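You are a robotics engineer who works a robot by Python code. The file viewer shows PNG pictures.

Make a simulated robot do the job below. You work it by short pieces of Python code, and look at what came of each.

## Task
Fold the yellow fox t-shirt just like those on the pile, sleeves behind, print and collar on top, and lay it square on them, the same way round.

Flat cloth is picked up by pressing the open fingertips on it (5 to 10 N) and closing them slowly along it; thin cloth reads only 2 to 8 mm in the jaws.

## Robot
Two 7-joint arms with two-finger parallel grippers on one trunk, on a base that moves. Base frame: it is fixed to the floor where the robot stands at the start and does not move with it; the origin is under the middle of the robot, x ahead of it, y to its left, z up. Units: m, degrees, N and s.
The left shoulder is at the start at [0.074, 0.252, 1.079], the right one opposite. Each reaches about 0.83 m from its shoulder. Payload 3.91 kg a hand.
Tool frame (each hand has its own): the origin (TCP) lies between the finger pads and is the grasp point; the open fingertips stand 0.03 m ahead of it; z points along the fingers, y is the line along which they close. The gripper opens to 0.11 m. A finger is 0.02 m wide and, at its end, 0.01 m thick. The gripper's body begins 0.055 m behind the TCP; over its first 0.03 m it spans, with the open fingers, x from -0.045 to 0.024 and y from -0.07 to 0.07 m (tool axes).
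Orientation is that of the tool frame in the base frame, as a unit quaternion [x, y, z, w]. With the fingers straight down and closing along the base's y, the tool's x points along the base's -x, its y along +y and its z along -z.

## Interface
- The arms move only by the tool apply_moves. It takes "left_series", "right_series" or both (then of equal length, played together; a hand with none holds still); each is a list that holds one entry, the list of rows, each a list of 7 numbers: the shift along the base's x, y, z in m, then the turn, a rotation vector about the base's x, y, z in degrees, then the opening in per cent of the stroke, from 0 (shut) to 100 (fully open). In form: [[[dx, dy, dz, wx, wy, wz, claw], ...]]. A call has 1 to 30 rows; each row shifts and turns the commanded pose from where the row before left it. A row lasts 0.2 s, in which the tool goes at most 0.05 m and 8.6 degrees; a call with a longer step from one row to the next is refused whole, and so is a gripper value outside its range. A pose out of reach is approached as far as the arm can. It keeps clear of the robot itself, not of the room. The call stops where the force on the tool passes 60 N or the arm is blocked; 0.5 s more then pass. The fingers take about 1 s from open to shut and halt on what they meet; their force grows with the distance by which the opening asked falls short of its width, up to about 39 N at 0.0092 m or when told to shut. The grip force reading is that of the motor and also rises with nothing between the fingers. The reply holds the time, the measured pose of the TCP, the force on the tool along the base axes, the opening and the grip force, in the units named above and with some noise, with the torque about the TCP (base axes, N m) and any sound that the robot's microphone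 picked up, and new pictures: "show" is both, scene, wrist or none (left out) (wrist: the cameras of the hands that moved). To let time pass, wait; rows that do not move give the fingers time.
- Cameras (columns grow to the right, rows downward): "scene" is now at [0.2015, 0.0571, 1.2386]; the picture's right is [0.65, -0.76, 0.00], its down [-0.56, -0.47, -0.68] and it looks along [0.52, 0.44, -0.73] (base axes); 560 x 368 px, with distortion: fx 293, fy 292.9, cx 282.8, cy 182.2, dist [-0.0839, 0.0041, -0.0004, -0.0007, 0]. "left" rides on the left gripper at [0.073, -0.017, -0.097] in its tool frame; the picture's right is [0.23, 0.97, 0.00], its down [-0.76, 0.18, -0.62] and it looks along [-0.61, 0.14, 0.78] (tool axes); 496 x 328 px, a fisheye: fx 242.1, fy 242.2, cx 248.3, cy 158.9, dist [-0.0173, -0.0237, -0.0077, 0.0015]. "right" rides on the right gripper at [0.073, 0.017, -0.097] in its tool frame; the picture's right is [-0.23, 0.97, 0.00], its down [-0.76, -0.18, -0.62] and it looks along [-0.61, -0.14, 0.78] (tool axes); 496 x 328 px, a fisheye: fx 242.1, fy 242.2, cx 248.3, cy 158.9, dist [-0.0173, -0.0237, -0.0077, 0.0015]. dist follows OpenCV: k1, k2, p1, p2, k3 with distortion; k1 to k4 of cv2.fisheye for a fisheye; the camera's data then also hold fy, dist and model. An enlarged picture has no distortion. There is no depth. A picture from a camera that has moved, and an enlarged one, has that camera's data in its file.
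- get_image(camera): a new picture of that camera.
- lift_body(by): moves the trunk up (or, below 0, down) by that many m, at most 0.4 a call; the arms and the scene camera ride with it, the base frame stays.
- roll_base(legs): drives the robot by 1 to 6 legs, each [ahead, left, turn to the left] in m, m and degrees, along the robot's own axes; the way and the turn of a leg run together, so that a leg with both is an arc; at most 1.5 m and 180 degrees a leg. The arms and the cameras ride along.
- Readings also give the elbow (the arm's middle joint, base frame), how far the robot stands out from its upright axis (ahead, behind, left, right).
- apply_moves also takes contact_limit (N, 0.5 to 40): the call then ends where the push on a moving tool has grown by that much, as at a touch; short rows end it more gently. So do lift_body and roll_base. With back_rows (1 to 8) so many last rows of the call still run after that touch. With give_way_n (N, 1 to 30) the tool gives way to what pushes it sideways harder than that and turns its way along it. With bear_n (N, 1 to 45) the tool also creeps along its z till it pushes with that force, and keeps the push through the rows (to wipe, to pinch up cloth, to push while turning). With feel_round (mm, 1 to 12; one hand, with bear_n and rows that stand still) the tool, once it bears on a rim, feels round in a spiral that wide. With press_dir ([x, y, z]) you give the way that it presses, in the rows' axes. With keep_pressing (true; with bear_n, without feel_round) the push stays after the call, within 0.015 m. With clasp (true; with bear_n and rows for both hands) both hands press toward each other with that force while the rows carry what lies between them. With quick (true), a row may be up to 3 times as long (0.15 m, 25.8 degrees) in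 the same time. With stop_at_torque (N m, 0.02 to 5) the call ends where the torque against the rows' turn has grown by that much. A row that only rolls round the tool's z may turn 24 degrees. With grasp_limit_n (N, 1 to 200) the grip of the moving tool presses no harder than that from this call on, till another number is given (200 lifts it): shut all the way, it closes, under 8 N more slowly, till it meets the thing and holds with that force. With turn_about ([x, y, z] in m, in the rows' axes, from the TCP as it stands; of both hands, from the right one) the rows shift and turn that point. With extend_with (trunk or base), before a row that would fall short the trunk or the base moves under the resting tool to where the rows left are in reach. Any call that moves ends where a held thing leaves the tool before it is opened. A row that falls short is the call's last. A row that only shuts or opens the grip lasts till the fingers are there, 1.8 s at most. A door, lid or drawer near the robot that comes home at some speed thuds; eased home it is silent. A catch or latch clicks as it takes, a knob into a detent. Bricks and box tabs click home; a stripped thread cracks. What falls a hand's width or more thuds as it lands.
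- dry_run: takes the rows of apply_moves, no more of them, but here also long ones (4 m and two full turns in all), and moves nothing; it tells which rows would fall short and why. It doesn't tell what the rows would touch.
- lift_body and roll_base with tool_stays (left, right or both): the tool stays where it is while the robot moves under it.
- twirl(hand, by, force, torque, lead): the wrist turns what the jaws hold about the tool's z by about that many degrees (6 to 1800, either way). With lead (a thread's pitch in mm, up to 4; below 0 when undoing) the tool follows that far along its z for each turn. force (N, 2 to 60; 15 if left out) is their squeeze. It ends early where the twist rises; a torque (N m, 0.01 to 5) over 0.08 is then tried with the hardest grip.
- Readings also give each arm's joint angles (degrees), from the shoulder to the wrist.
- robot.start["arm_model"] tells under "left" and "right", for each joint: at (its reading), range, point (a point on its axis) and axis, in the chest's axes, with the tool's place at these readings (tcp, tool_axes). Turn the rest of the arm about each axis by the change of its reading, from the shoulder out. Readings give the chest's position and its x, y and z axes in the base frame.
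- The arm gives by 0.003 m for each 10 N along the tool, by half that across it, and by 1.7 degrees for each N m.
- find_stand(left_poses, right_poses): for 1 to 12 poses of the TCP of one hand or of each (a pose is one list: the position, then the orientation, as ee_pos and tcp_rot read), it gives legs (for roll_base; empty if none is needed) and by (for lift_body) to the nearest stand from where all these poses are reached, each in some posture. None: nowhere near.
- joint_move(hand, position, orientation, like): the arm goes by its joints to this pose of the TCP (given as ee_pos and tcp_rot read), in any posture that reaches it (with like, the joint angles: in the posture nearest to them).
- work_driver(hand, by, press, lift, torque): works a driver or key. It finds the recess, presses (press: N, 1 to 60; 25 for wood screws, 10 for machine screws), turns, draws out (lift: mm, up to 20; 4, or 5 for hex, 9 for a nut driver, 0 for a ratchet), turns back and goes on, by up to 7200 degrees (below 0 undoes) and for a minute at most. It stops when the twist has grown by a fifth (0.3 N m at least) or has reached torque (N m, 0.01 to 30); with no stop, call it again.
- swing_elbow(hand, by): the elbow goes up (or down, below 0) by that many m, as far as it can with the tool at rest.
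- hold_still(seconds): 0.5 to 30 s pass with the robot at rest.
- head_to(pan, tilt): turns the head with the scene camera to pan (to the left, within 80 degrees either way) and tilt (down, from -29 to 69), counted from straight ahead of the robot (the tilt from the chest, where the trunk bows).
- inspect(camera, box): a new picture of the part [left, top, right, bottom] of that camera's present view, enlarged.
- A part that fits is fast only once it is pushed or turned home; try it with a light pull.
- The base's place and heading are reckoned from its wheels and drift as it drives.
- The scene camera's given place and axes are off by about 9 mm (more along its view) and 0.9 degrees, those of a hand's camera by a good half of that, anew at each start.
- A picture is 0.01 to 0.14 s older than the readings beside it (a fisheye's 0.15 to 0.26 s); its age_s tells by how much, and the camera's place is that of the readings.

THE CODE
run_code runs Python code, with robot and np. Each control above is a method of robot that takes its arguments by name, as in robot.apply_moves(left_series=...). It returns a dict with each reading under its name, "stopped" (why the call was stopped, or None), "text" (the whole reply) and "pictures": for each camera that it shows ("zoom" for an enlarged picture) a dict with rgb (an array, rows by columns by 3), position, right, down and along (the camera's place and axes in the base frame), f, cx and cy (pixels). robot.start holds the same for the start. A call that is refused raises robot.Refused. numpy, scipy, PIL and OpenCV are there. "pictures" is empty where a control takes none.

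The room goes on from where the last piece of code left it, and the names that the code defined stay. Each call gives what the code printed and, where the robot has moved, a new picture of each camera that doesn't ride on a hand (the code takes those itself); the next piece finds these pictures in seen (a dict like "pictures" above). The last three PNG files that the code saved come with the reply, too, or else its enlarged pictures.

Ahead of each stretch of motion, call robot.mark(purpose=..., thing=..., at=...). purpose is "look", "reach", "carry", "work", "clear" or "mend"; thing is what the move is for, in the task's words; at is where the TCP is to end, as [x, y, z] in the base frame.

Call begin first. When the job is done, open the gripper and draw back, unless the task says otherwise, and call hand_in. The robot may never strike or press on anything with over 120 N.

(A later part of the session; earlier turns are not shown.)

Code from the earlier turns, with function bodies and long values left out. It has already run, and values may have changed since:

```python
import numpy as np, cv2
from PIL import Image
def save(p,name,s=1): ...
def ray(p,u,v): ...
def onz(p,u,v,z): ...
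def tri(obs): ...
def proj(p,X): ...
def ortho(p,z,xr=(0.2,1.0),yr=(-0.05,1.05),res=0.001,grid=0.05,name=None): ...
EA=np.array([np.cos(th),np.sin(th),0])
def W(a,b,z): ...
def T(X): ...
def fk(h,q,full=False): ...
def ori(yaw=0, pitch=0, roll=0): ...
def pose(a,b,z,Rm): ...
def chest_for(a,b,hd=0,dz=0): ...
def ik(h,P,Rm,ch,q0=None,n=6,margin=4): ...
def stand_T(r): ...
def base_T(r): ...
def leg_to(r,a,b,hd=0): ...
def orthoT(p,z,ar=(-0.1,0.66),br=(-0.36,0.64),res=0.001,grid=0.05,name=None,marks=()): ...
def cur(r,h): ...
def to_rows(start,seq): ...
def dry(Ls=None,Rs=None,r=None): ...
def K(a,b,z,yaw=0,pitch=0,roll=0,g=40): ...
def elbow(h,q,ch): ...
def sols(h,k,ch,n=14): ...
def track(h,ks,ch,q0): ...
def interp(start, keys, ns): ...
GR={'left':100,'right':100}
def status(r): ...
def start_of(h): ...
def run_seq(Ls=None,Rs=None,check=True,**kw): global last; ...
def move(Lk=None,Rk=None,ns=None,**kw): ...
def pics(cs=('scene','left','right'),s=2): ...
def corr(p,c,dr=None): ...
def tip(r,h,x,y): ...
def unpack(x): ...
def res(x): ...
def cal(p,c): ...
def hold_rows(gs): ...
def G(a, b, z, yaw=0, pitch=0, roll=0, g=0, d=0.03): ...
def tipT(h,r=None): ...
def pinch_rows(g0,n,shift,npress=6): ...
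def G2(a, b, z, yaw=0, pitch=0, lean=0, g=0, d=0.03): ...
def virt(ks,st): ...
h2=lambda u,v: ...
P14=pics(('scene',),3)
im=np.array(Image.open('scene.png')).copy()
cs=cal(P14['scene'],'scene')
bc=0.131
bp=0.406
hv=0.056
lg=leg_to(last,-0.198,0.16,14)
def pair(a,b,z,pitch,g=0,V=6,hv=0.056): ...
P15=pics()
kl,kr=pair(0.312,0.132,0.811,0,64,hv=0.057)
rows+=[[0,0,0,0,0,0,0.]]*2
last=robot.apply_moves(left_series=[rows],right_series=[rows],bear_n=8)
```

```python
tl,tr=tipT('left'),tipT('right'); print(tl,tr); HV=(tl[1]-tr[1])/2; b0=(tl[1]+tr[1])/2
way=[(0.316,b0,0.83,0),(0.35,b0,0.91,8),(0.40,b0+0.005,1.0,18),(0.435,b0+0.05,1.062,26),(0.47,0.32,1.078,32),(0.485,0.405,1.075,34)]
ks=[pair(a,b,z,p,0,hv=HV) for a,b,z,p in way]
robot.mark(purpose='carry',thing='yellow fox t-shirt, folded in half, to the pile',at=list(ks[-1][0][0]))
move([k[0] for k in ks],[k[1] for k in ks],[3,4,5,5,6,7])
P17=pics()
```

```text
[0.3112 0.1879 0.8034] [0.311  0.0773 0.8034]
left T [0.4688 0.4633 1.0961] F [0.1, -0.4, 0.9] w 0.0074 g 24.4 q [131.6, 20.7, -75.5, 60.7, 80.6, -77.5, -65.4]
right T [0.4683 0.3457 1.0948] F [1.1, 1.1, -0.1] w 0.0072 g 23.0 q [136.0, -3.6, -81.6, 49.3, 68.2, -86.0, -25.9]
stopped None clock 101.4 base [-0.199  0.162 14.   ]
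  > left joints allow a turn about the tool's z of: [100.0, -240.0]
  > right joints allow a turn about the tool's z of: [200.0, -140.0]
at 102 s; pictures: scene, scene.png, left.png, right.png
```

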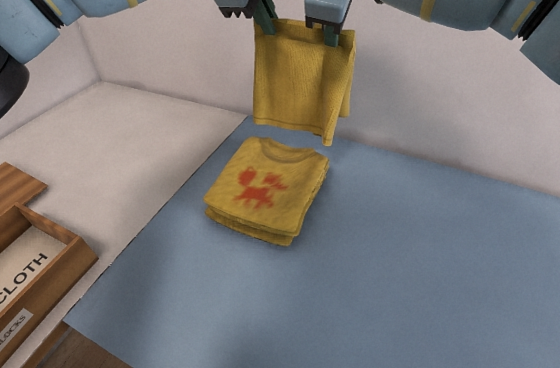

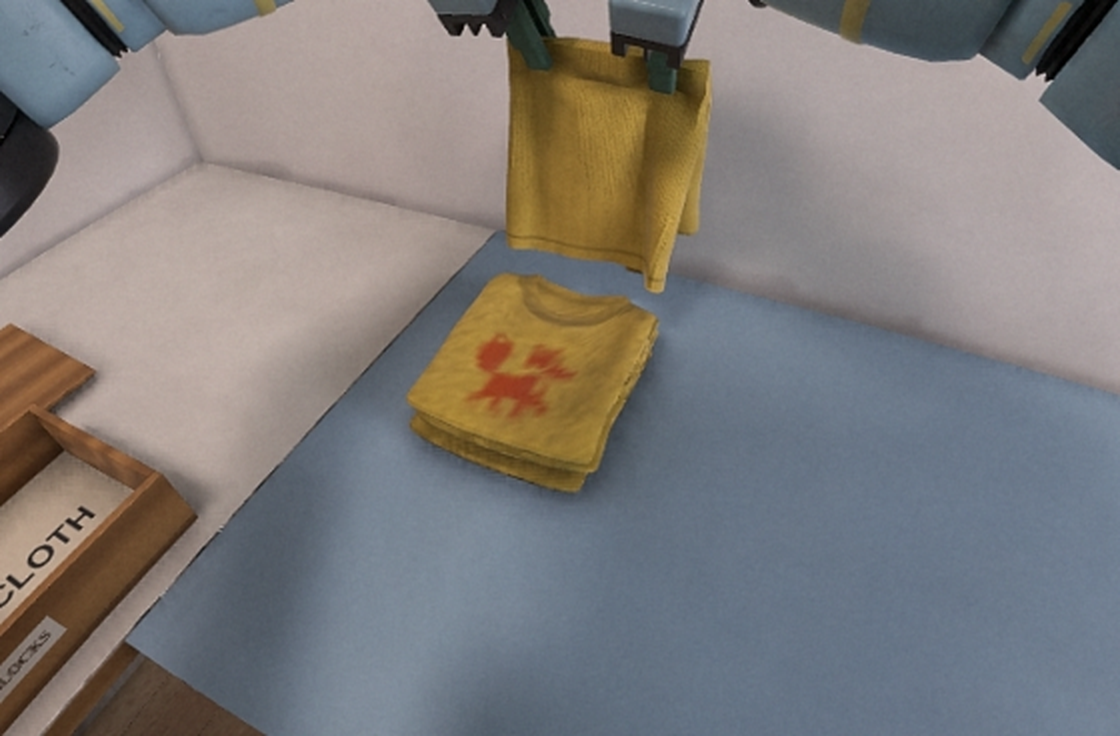

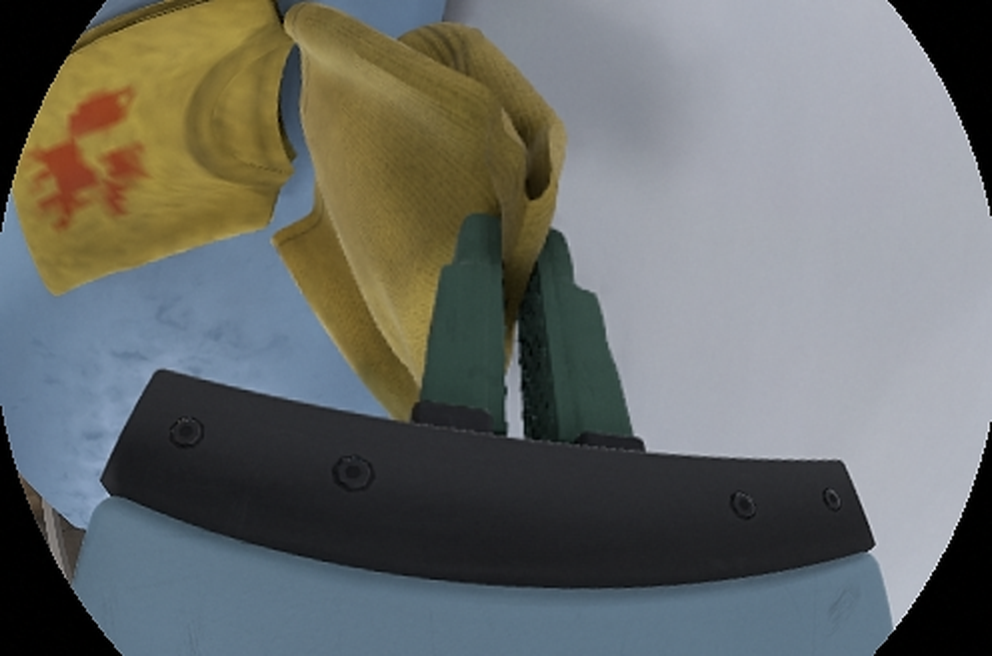

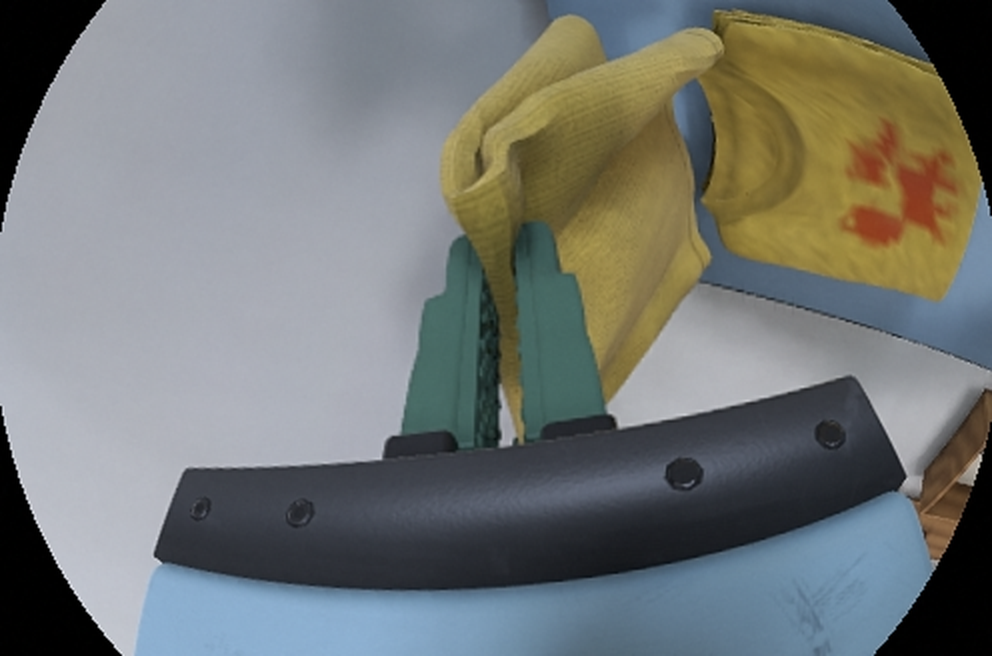

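```python
r=robot.inspect(camera='scene',box=[225,10,385,170]); save(r['pictures']['zoom'],'z1.png',1.8)
P18=pics(s=2)
cS,cL,cR=[cal(P17[c],c) for c in ['scene','left','right']]
for n,o in dict(
 hemR=[(cS,*h2(657,291)),(cL,*h2(273,241)),(cR,*h2(722,45))],
 hemL=[(cS,*h2(510,246)),(cL,*h2(288,20)),(cR,*h2(709,262))],
 shR=[(cS,*h2(694,233)),(cR,*h2(575,17))],
 pileNR=[(cS,*h2(596,470)),(cL,*h2(57,295))],
 pileNL=[(cS,*h2(408,400)),(cR,*h2(942,301))],
 pileFR=[(cS,*h2(656,318)),(cL,*h2(270,228)),(cR,*h2(720,27))],
 pileColR=[(cS,*h2(627,297)),(cL,*h2(292,177))],
 pileColL=[(cS,*h2(530,277)),(cR,*h2(703,204))],
 pileFL=[(cS,*h2(500,275)),(cR,*h2(730,256))]).items():
    x,e=tri(o); print(n,T(x),e)
orthoT(cS,0.858,ar=(0.2,0.52),br=(0.28,0.56),res=0.0004,grid=0.02,name='o1.png')
orthoT(cR,0.858,ar=(0.2,0.52),br=(0.28,0.56),res=0.0004,grid=0.02,name='o2.png')
save(r['pictures']['zoom'],'z1.png',1.8)
print(tipT('left'),tipT('right'))
```

```text
hemR [0.4486 0.3308 0.8826] [0.0051, 0.0065, 0.0034]
hemL [0.4537 0.49   0.8874] [0.0049, 0.0028, 0.0052]
shR [0.525  0.3127 0.9129] [0.0045, 0.0045]
pileNR [0.2568 0.3165 0.85  ] [0.0024, 0.0024]
pileNL [0.2537 0.4852 0.856 ] [0.0036, 0.0036]
pileFR [0.4511 0.3252 0.8523] [0.0025, 0.0043, 0.0047]
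pileColR [0.4669 0.3663 0.8544] [0.0026, 0.0026]
pileColL [0.4711 0.4736 0.841 ] [0.0066, 0.0066]
pileFL [0.4426 0.4986 0.8587] [0.0021, 0.0021]
[0.4855 0.4601 1.0713] [0.4848 0.3489 1.07  ]
at 102 s; pictures: o1.png, o2.png, z1.png
```

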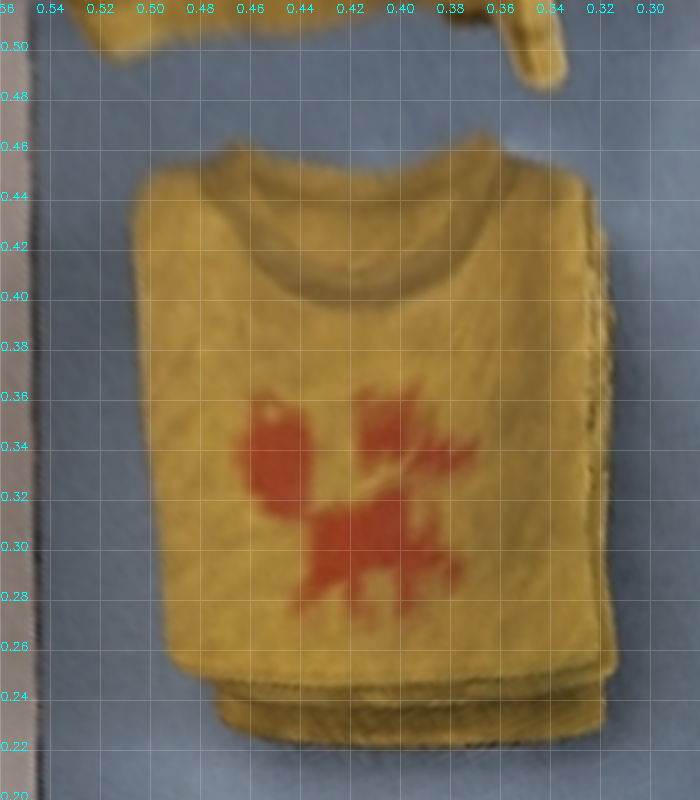

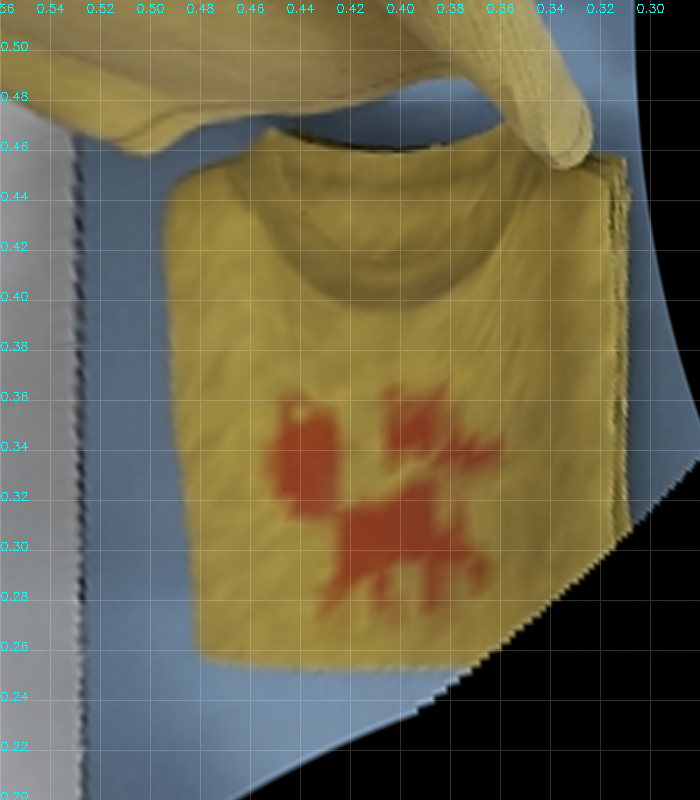

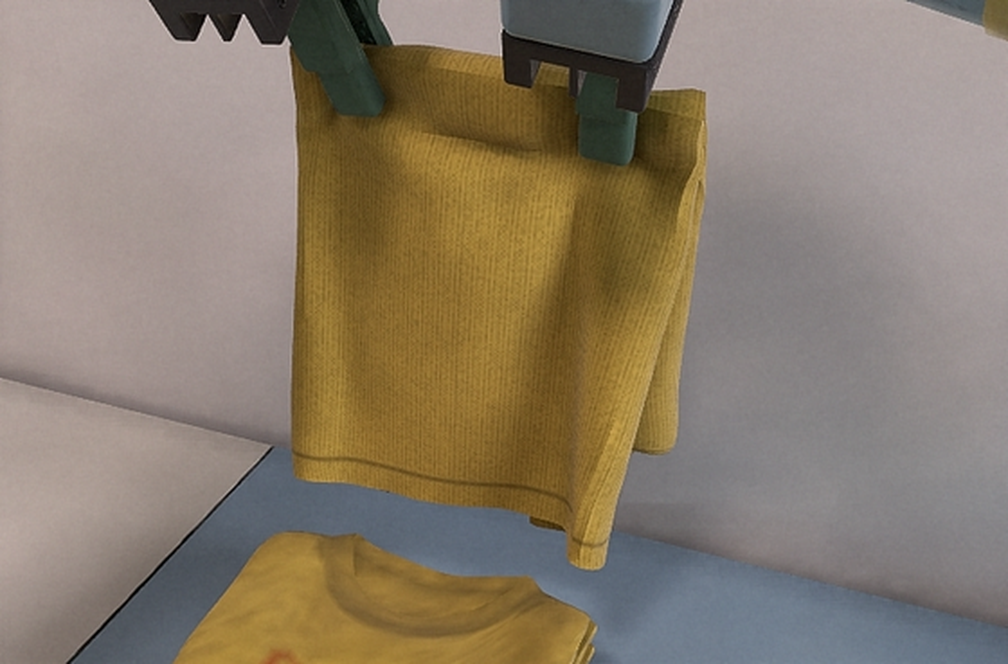

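```python
way=[(0.511,0.408,1.066,40),(0.511,0.408,1.038,42),(0.46,0.408,1.036,42),(0.42,0.407,1.016,44),(0.37,0.406,0.976,46),(0.32,0.404,0.927,49),(0.279,0.403,0.886,52)]
ks=[pair(a,b,z,p,0,hv=HV) for a,b,z,p in way]
robot.mark(purpose='carry',thing='yellow fox t-shirt onto the pile',at=list(ks[-1][0][0]))
move([k[0] for k in ks],[k[1] for k in ks],[3,3,4,3,4,5,5])
P19=pics()
```

```text
left T [0.2546 0.4614 0.9044] F [0.2, -0.6, 1.7] w 0.0074 g 24.3 q [105.5, 59.5, -84.2, 133.9, 33.6, -61.0, -20.5]
right T [0.2553 0.3448 0.9048] F [2.1, 1.4, 0.4] w 0.007 g 22.7 q [124.5, -2.5, -102.3, 106.5, 43.0, -101.2, 30.4]
stopped None clock 107.9 base [-0.199  0.162 14.   ]
  > left joints allow a turn about the tool's z of: [190.0, -280.0]
  > right joints allow a turn about the tool's z of: [170.0, -90.0]
at 108 s; pictures: scene, scene.png, left.png, right.png
```

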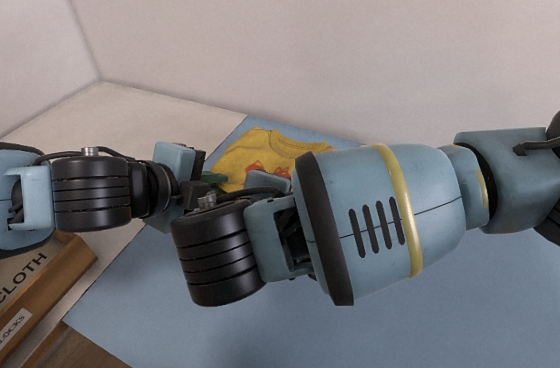

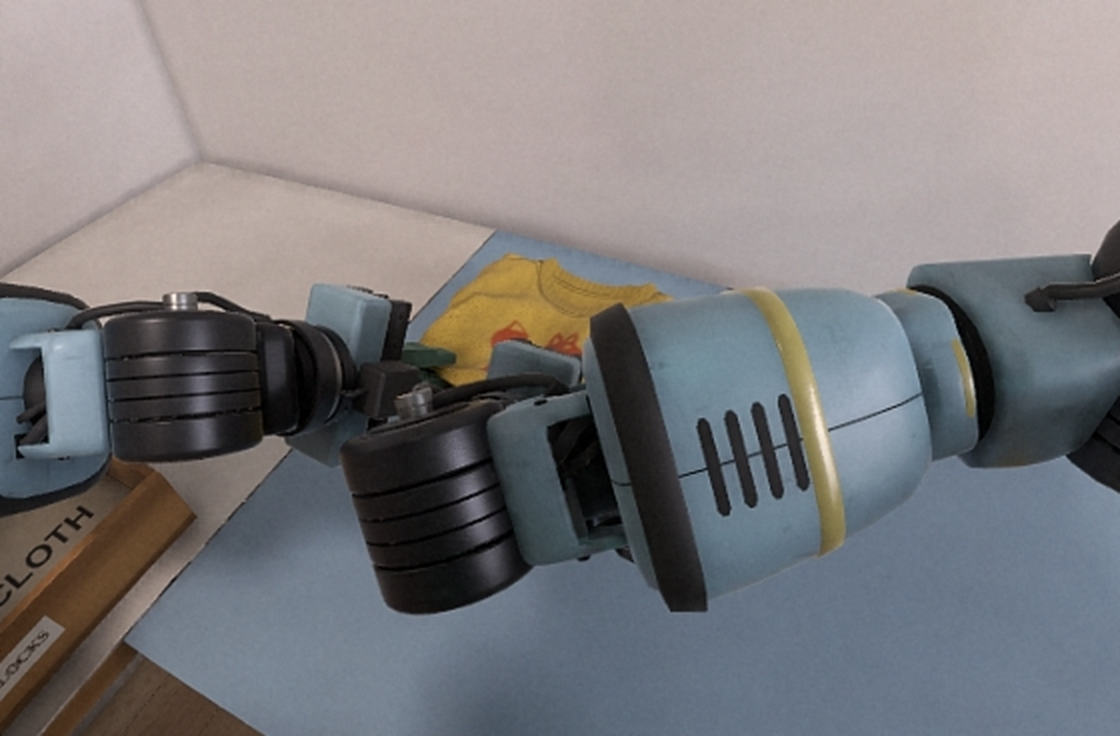

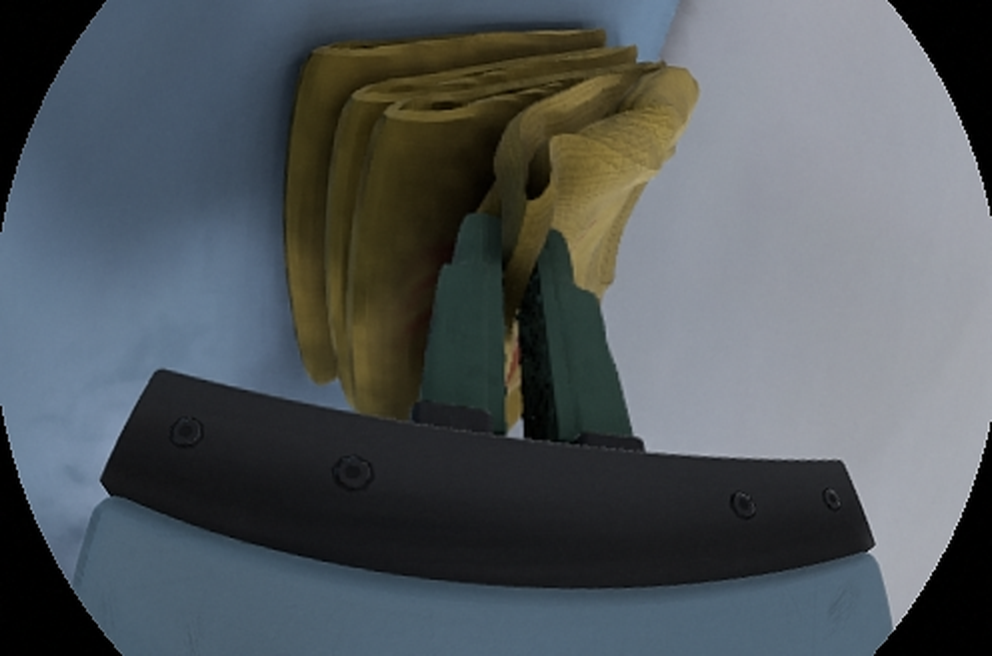

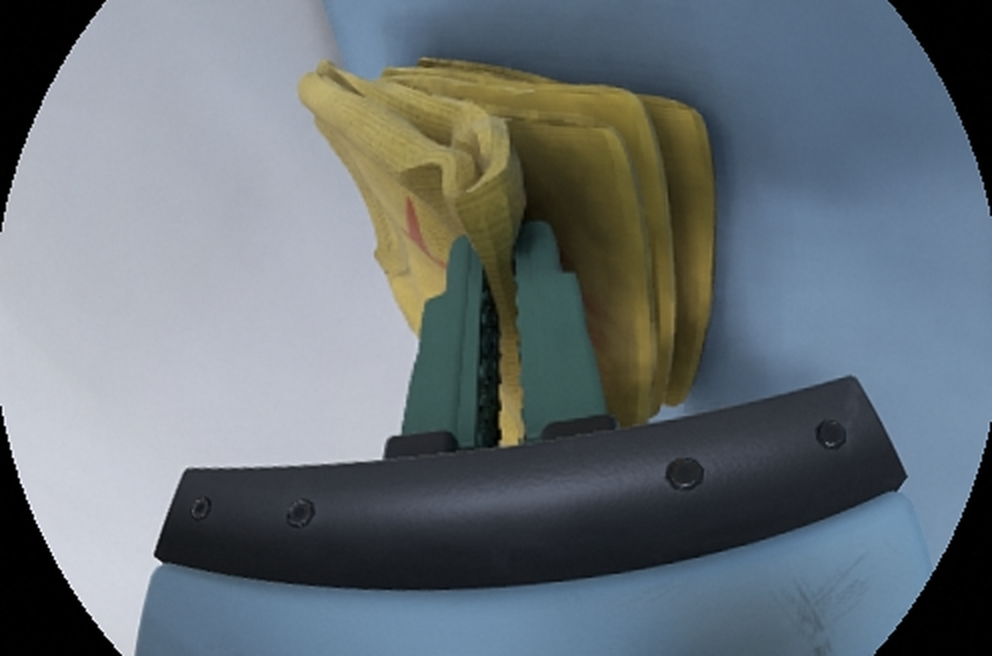

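```python
r=robot.inspect(camera='scene',box=[195,110,345,210]); save(r['pictures']['zoom'],'z1.png',1.8)
r=robot.inspect(camera='left',box=[170,0,360,160]); save(r['pictures']['zoom'],'z2.png',1.8)
r=robot.inspect(camera='right',box=[140,10,330,170]); save(r['pictures']['zoom'],'z3.png',1.8)
cS,cL,cR=[cal(P19[c],c) for c in ['scene','left','right']]
for n,o in dict(colL=[(cS,*h2(553,258)),(cR,*h2(375,253))],shL=[(cS,*h2(510,254)),(cL,*h2(690,72))]).items():
    x,e=tri(o); print(n,T(x),e)
for z in [0.87,0.88]: print(T(onz(cS,*h2(553,258),z)),T(onz(cS,*h2(650,285),z)))
print(tipT('left'),tipT('right'))
```

```text
colL [0.4852 0.4533 0.8683] [0.0034, 0.0034]
shL [0.4748 0.5036 0.8624] [0.0021, 0.0021]
[0.4801 0.4545 0.87  ] [0.4779 0.3442 0.87  ]
[0.4671 0.4484 0.88  ] [0.4649 0.3411 0.88  ]
[0.278  0.4582 0.8859] [0.2788 0.3479 0.8864]
at 109 s; pictures: z1.png, z2.png, z3.png
```

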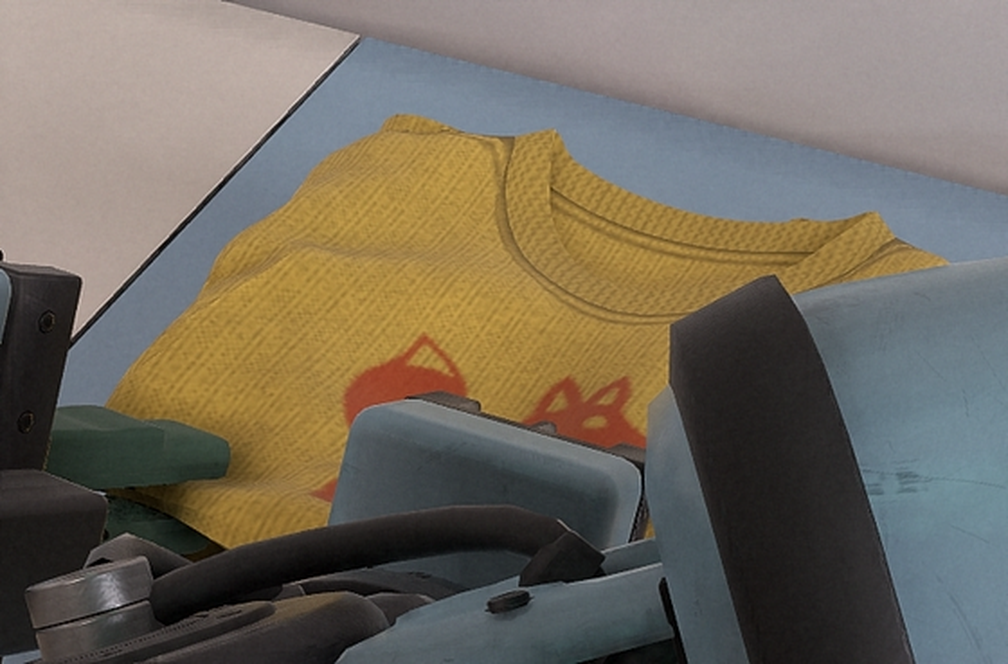

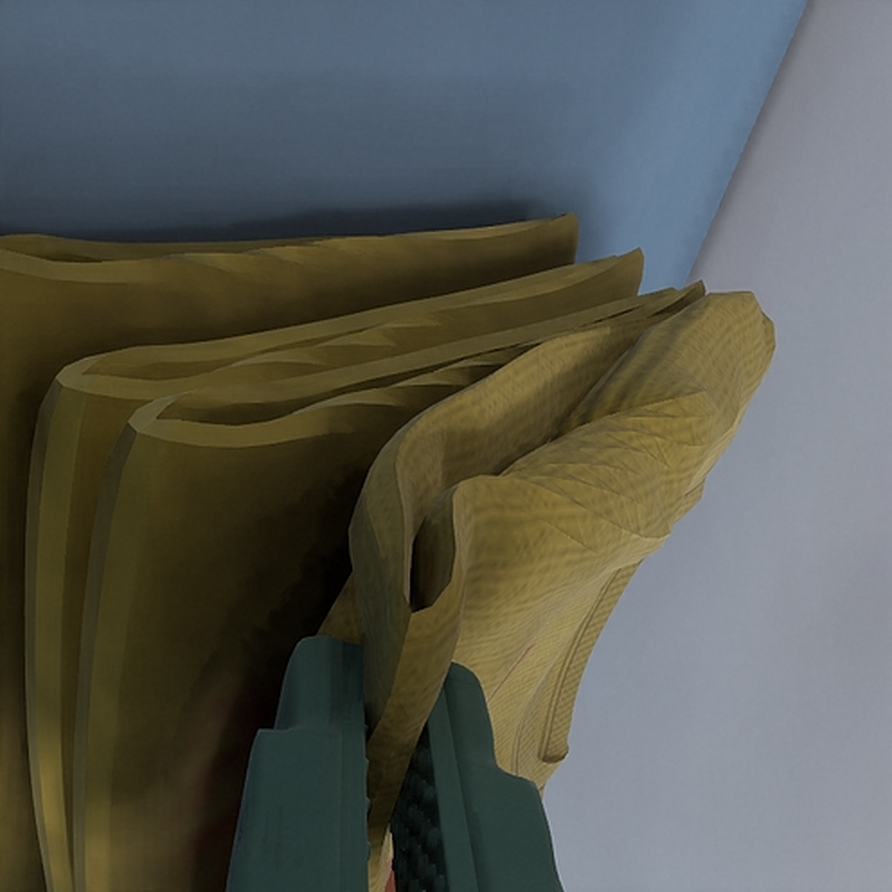

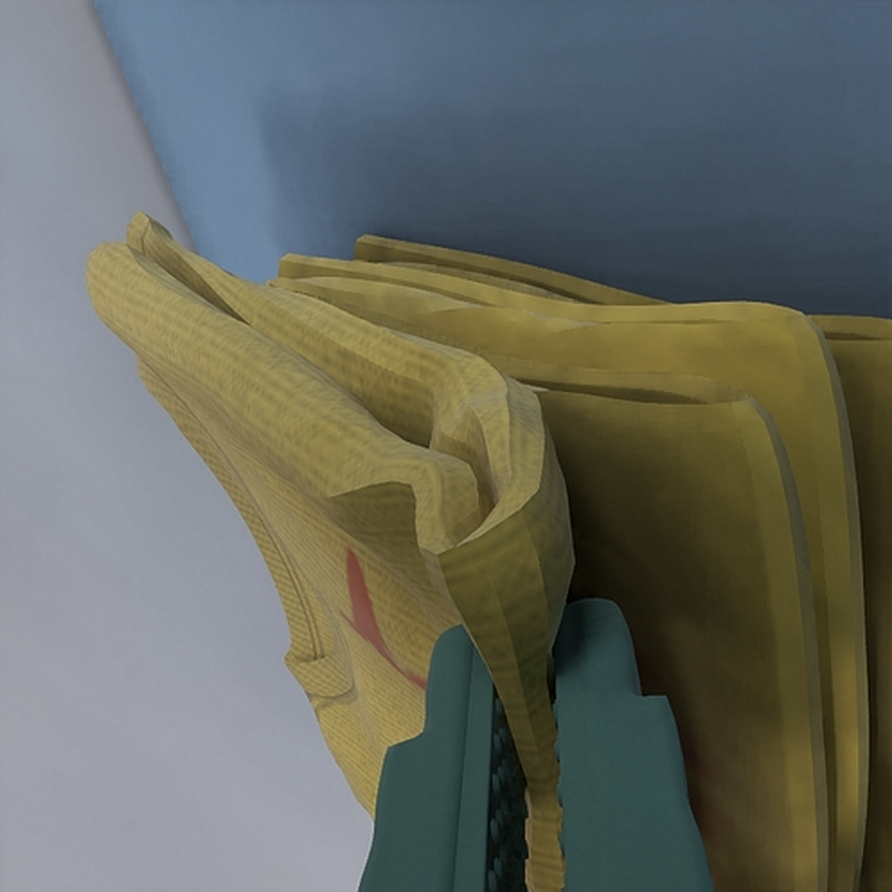

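```python
ks=[pair(0.272,0.406,0.881,52,0,hv=HV)]
robot.mark(purpose='carry',thing='yellow fox t-shirt square on the pile',at=list(ks[-1][0][0]))
move([k[0] for k in ks],[k[1] for k in ks],[3])
ks=[pair(0.272,0.406,0.884,52,17,hv=HV),pair(0.270,0.406,0.888,51,28,hv=HV),pair(0.232,0.406,0.897,44,34,hv=HV)]
Lk=[k[0] for k in ks]+[G2(0.205,0.49,0.945,-90,25,-6,45),G2(0.22,0.54,1.0,-90,10,-6,60)]
Rk=[k[1] for k in ks]+[G2(0.205,0.30,0.945,90,25,6,45),G2(0.24,0.18,0.99,90,10,6,60)]
robot.mark(purpose='clear',thing='yellow fox t-shirt on the pile',at=list(Lk[-1][0]))
move(Lk,Rk,[2,2,4,4,4])
P20=pics()
```

```text
left T [0.2491 0.4645 0.8996] F [0.3, -0.9, 1.9] w 0.0074 g 23.6 q [104.3, 60.7, -84.5, 134.9, 31.2, -60.4, -20.0]
right T [0.2488 0.347  0.8991] F [2.0, 1.4, 0.6] w 0.007 g 22.8 q [123.7, -3.3, -102.7, 106.7, 42.2, -101.7, 31.8]
stopped None clock 109.6 base [-0.199  0.162 14.   ]
  > left joints allow a turn about the tool's z of: [190.0, -280.0]
  > right joints allow a turn about the tool's z of: [160.0, -80.0]
left T [0.2137 0.5434 1.0301] F [0.2, -0.8, 0.1] w 0.0657 g 0.0 q [128.8, 57.3, -75.6, 109.2, 99.7, -96.7, -50.6]
right T [0.234  0.1763 1.02  ] F [0.6, 0.6, 0.1] w 0.0664 g 0.1 q [128.1, 31.0, -73.6, 120.5, 94.1, -100.8, 13.5]
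stopped None clock 113.7 base [-0.199  0.162 14.   ]
  > left joints allow a turn about the tool's z of: [120.0, -220.0]
  > right joints allow a turn about the tool's z of: [160.0, -180.0]
at 114 s; pictures: scene, scene.png, left.png, right.png
```

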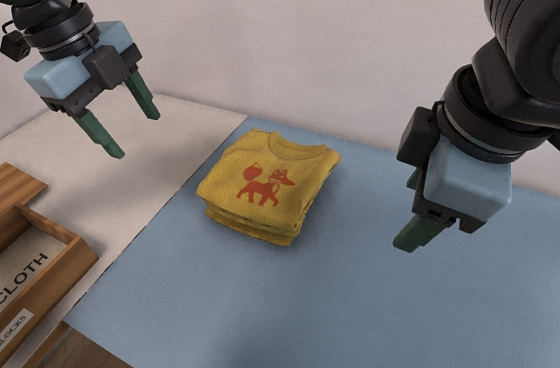

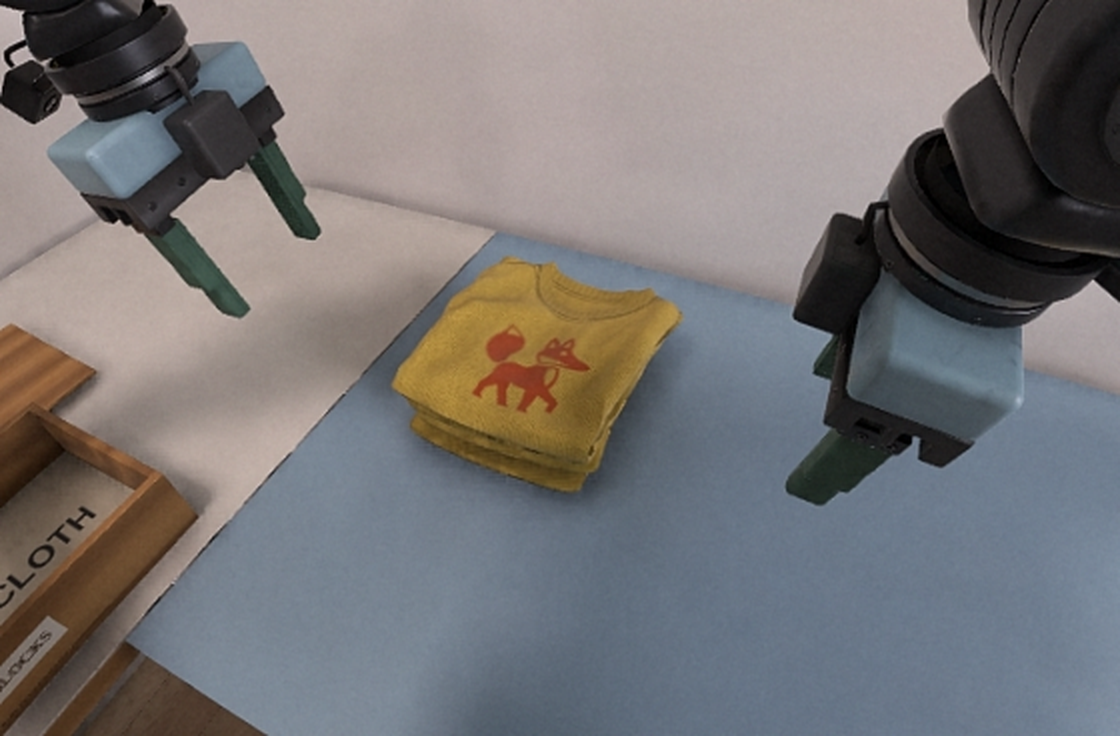

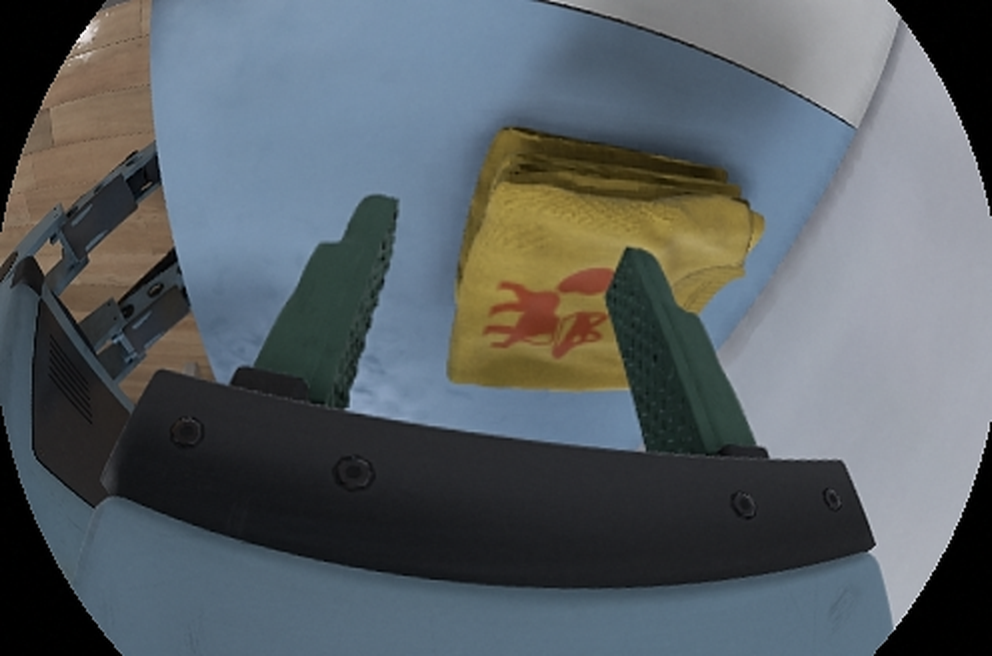

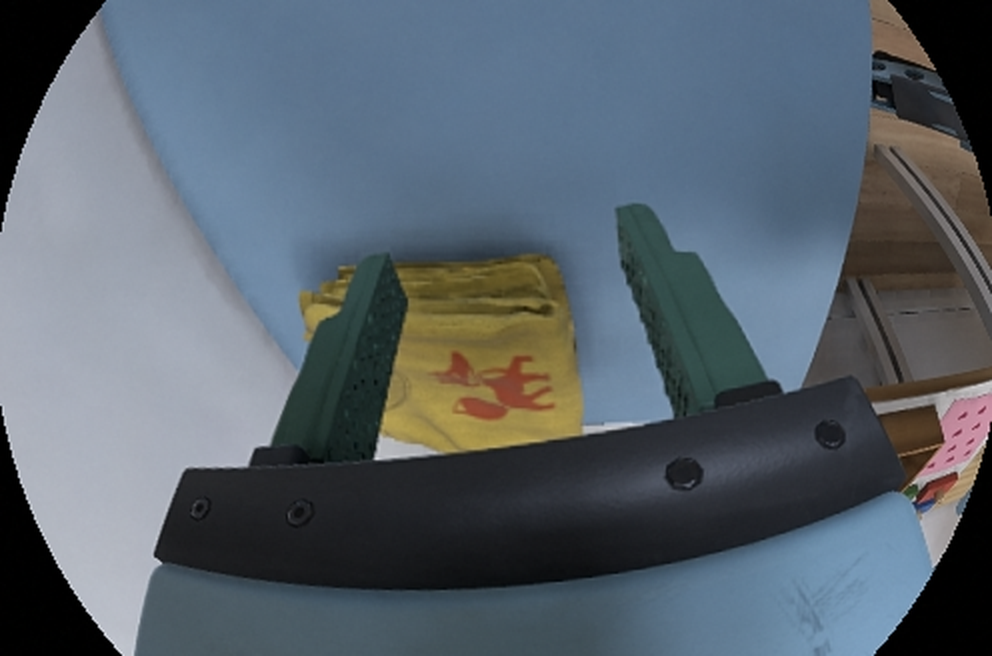

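```python
r=robot.inspect(camera='scene',box=[180,115,360,255]); ZS=r['pictures']['zoom']; save(ZS,'z1.png',1.9)
r=robot.inspect(camera='left',box=[215,50,395,205]); ZL=r['pictures']['zoom']; save(ZL,'z2.png',1.9)
r=robot.inspect(camera='right',box=[140,110,305,235]); ZR=r['pictures']['zoom']; save(ZR,'z3.png',1.9)
```

```text
at 114 s; pictures: z1.png, z2.png, z3.png
```

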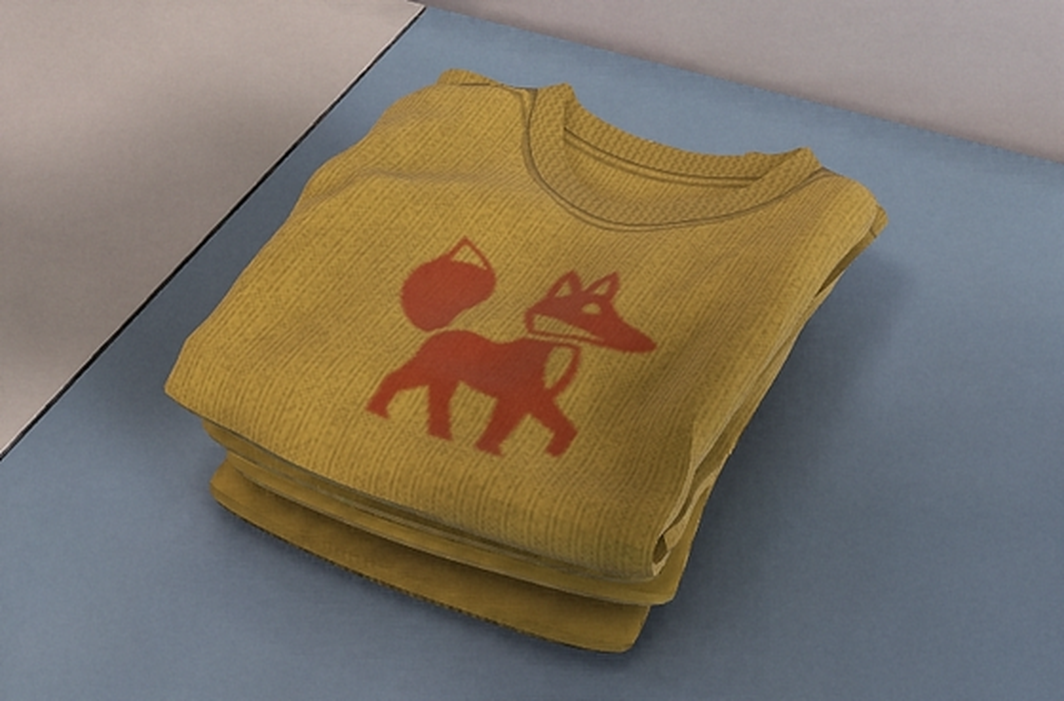

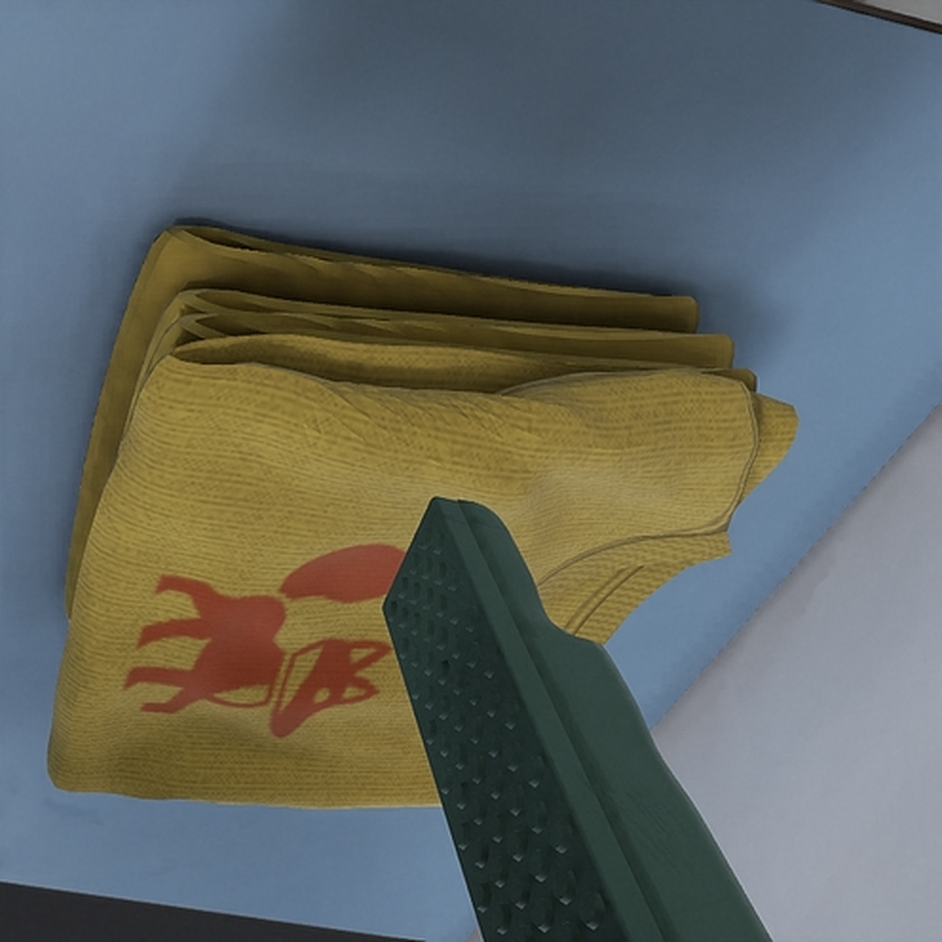

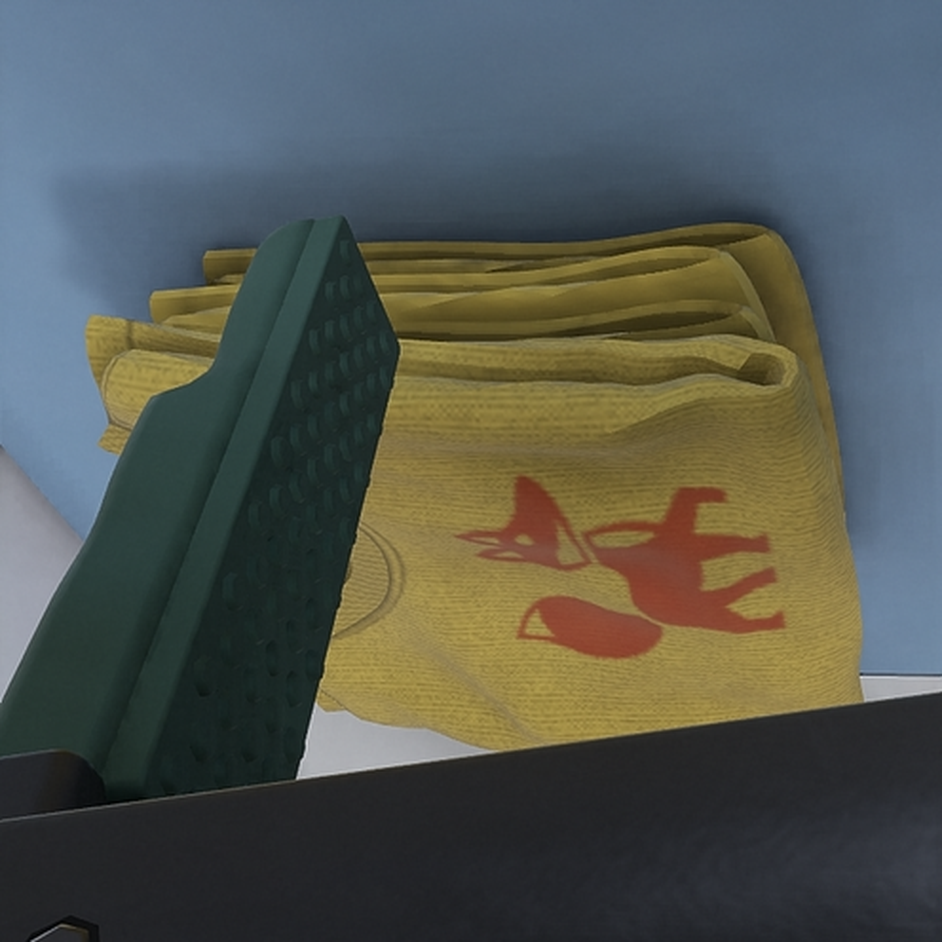

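```python
zs,zl,zr=cal(ZS,'scene'),cal(ZL,'left'),cal(ZR,'right')
f=lambda u,v:((u+.5)/1.9-.5,(v+.5)/1.9-.5)
M={}
for n,o in dict(
 nearL=[(zs,*f(165,388)),(zl,*f(168,356))],
 nearR=[(zs,*f(655,562)),(zl,*f(52,785)),(zr,*f(795,372))],
 hemL=[(zs,*f(447,70)),(zl,*f(792,405))],
 hemR=[(zs,*f(886,218)),(zr,*f(88,318))],
 shR=[(zs,*f(870,195)),(zr,*f(108,365))],
 colL=[(zs,*f(569,84)),(zl,*f(732,555))],
 colR=[(zs,*f(807,148)),(zr,*f(99,445))],
 nose=[(zs,*f(655,347)),(zl,*f(277,737)),(zr,*f(521,475))],
 tail=[(zs,*f(467,238)),(zr,*f(517,637))],
 foot=[(zs,*f(388,418)),(zl,*f(160,577)),(zr,*f(783,614))],
 foot3=[(zs,*f(500,454)),(zl,*f(137,670)),(zr,*f(768,538))],
 ear=[(zs,*f(616,272)),(zl,*f(379,689)),(zr,*f(454,535))]).items():
    x,e=tri(o); M[n]=T(x); print(n,M[n],e)
orthoT(cal(P20['scene'],'scene'),0.876,ar=(0.2,0.52),br=(0.28,0.56),res=0.0004,grid=0.02,name='o1.png',marks=[(0.255,0.316),(0.254,0.487),(0.448,0.323),(0.444,0.499),(0.467,0.364),(0.467,0.464)]);
```

```text
nearL [0.2474 0.4963 0.878 ] [0.0012, 0.0012]
nearR [0.2452 0.3149 0.8822] [0.0023, 0.0007, 0.002]
hemL [0.4577 0.5024 0.8686] [0.0041, 0.0041]
hemR [0.4591 0.3019 0.8569] [0.0009, 0.0009]
shR [0.4486 0.308  0.873 ] [0.0023, 0.0023]
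colL [0.4687 0.4474 0.8742] [0.0006, 0.0006]
colR [0.4694 0.3406 0.8731] [0.0007, 0.0007]
nose [0.3269 0.3489 0.8837] [0.0023, 0.0017, 0.0013]
tail [0.3561 0.4374 0.8794] [0.0011, 0.0011]
foot [0.2631 0.4202 0.8801] [0.0028, 0.0016, 0.0015]
foot3 [0.2632 0.379  0.8821] [0.0027, 0.0013, 0.0027]
ear [0.3576 0.3772 0.8825] [0.0019, 0.0013, 0.0009]
at 114 s; pictures: o1.png
```

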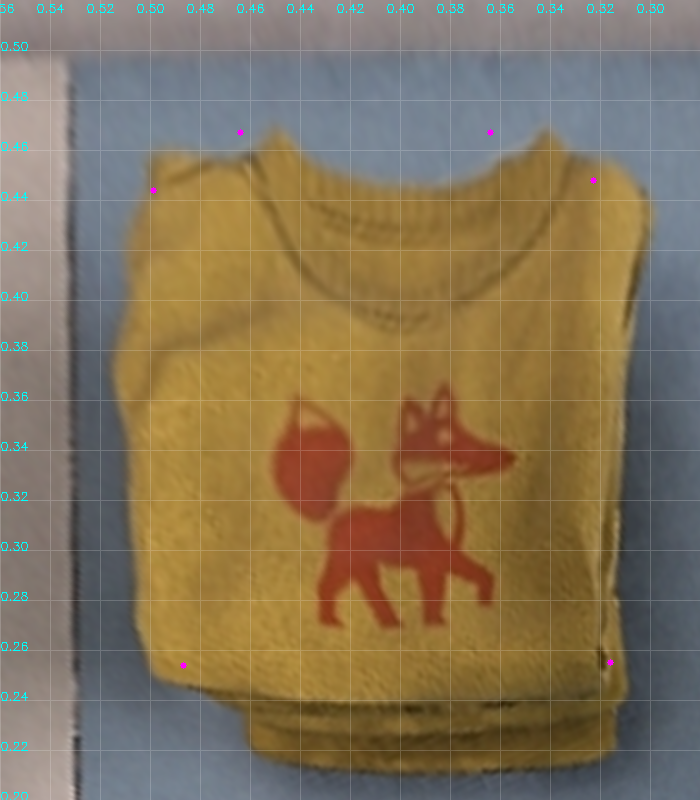

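```python
mk=[(0.255,0.316),(0.254,0.487),(0.448,0.323),(0.444,0.499),(0.467,0.364),(0.467,0.464)]
a=orthoT(zl,0.872,ar=(0.2,0.52),br=(0.28,0.56),res=0.0005,grid=0.02,marks=mk)
b=orthoT(zr,0.872,ar=(0.2,0.52),br=(0.28,0.56),res=0.0005,grid=0.02,marks=mk)
c=orthoT(zs,0.872,ar=(0.2,0.52),br=(0.28,0.56),res=0.0005,grid=0.02,marks=mk)
Image.fromarray(np.hstack([a,c,b])).save('o1.png')
```

```text
at 114 s; pictures: o1.png
```

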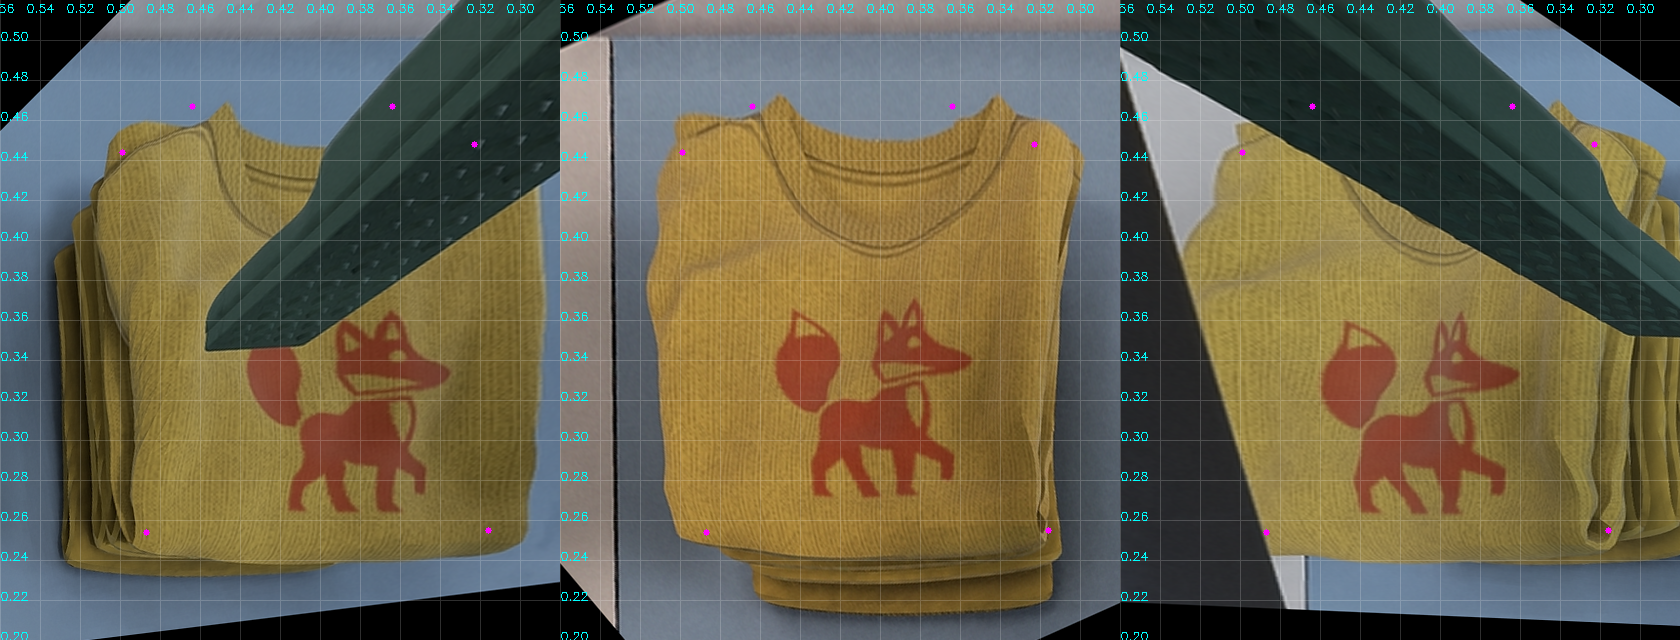

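Request:
hand_in()

```text
Handed in.
```

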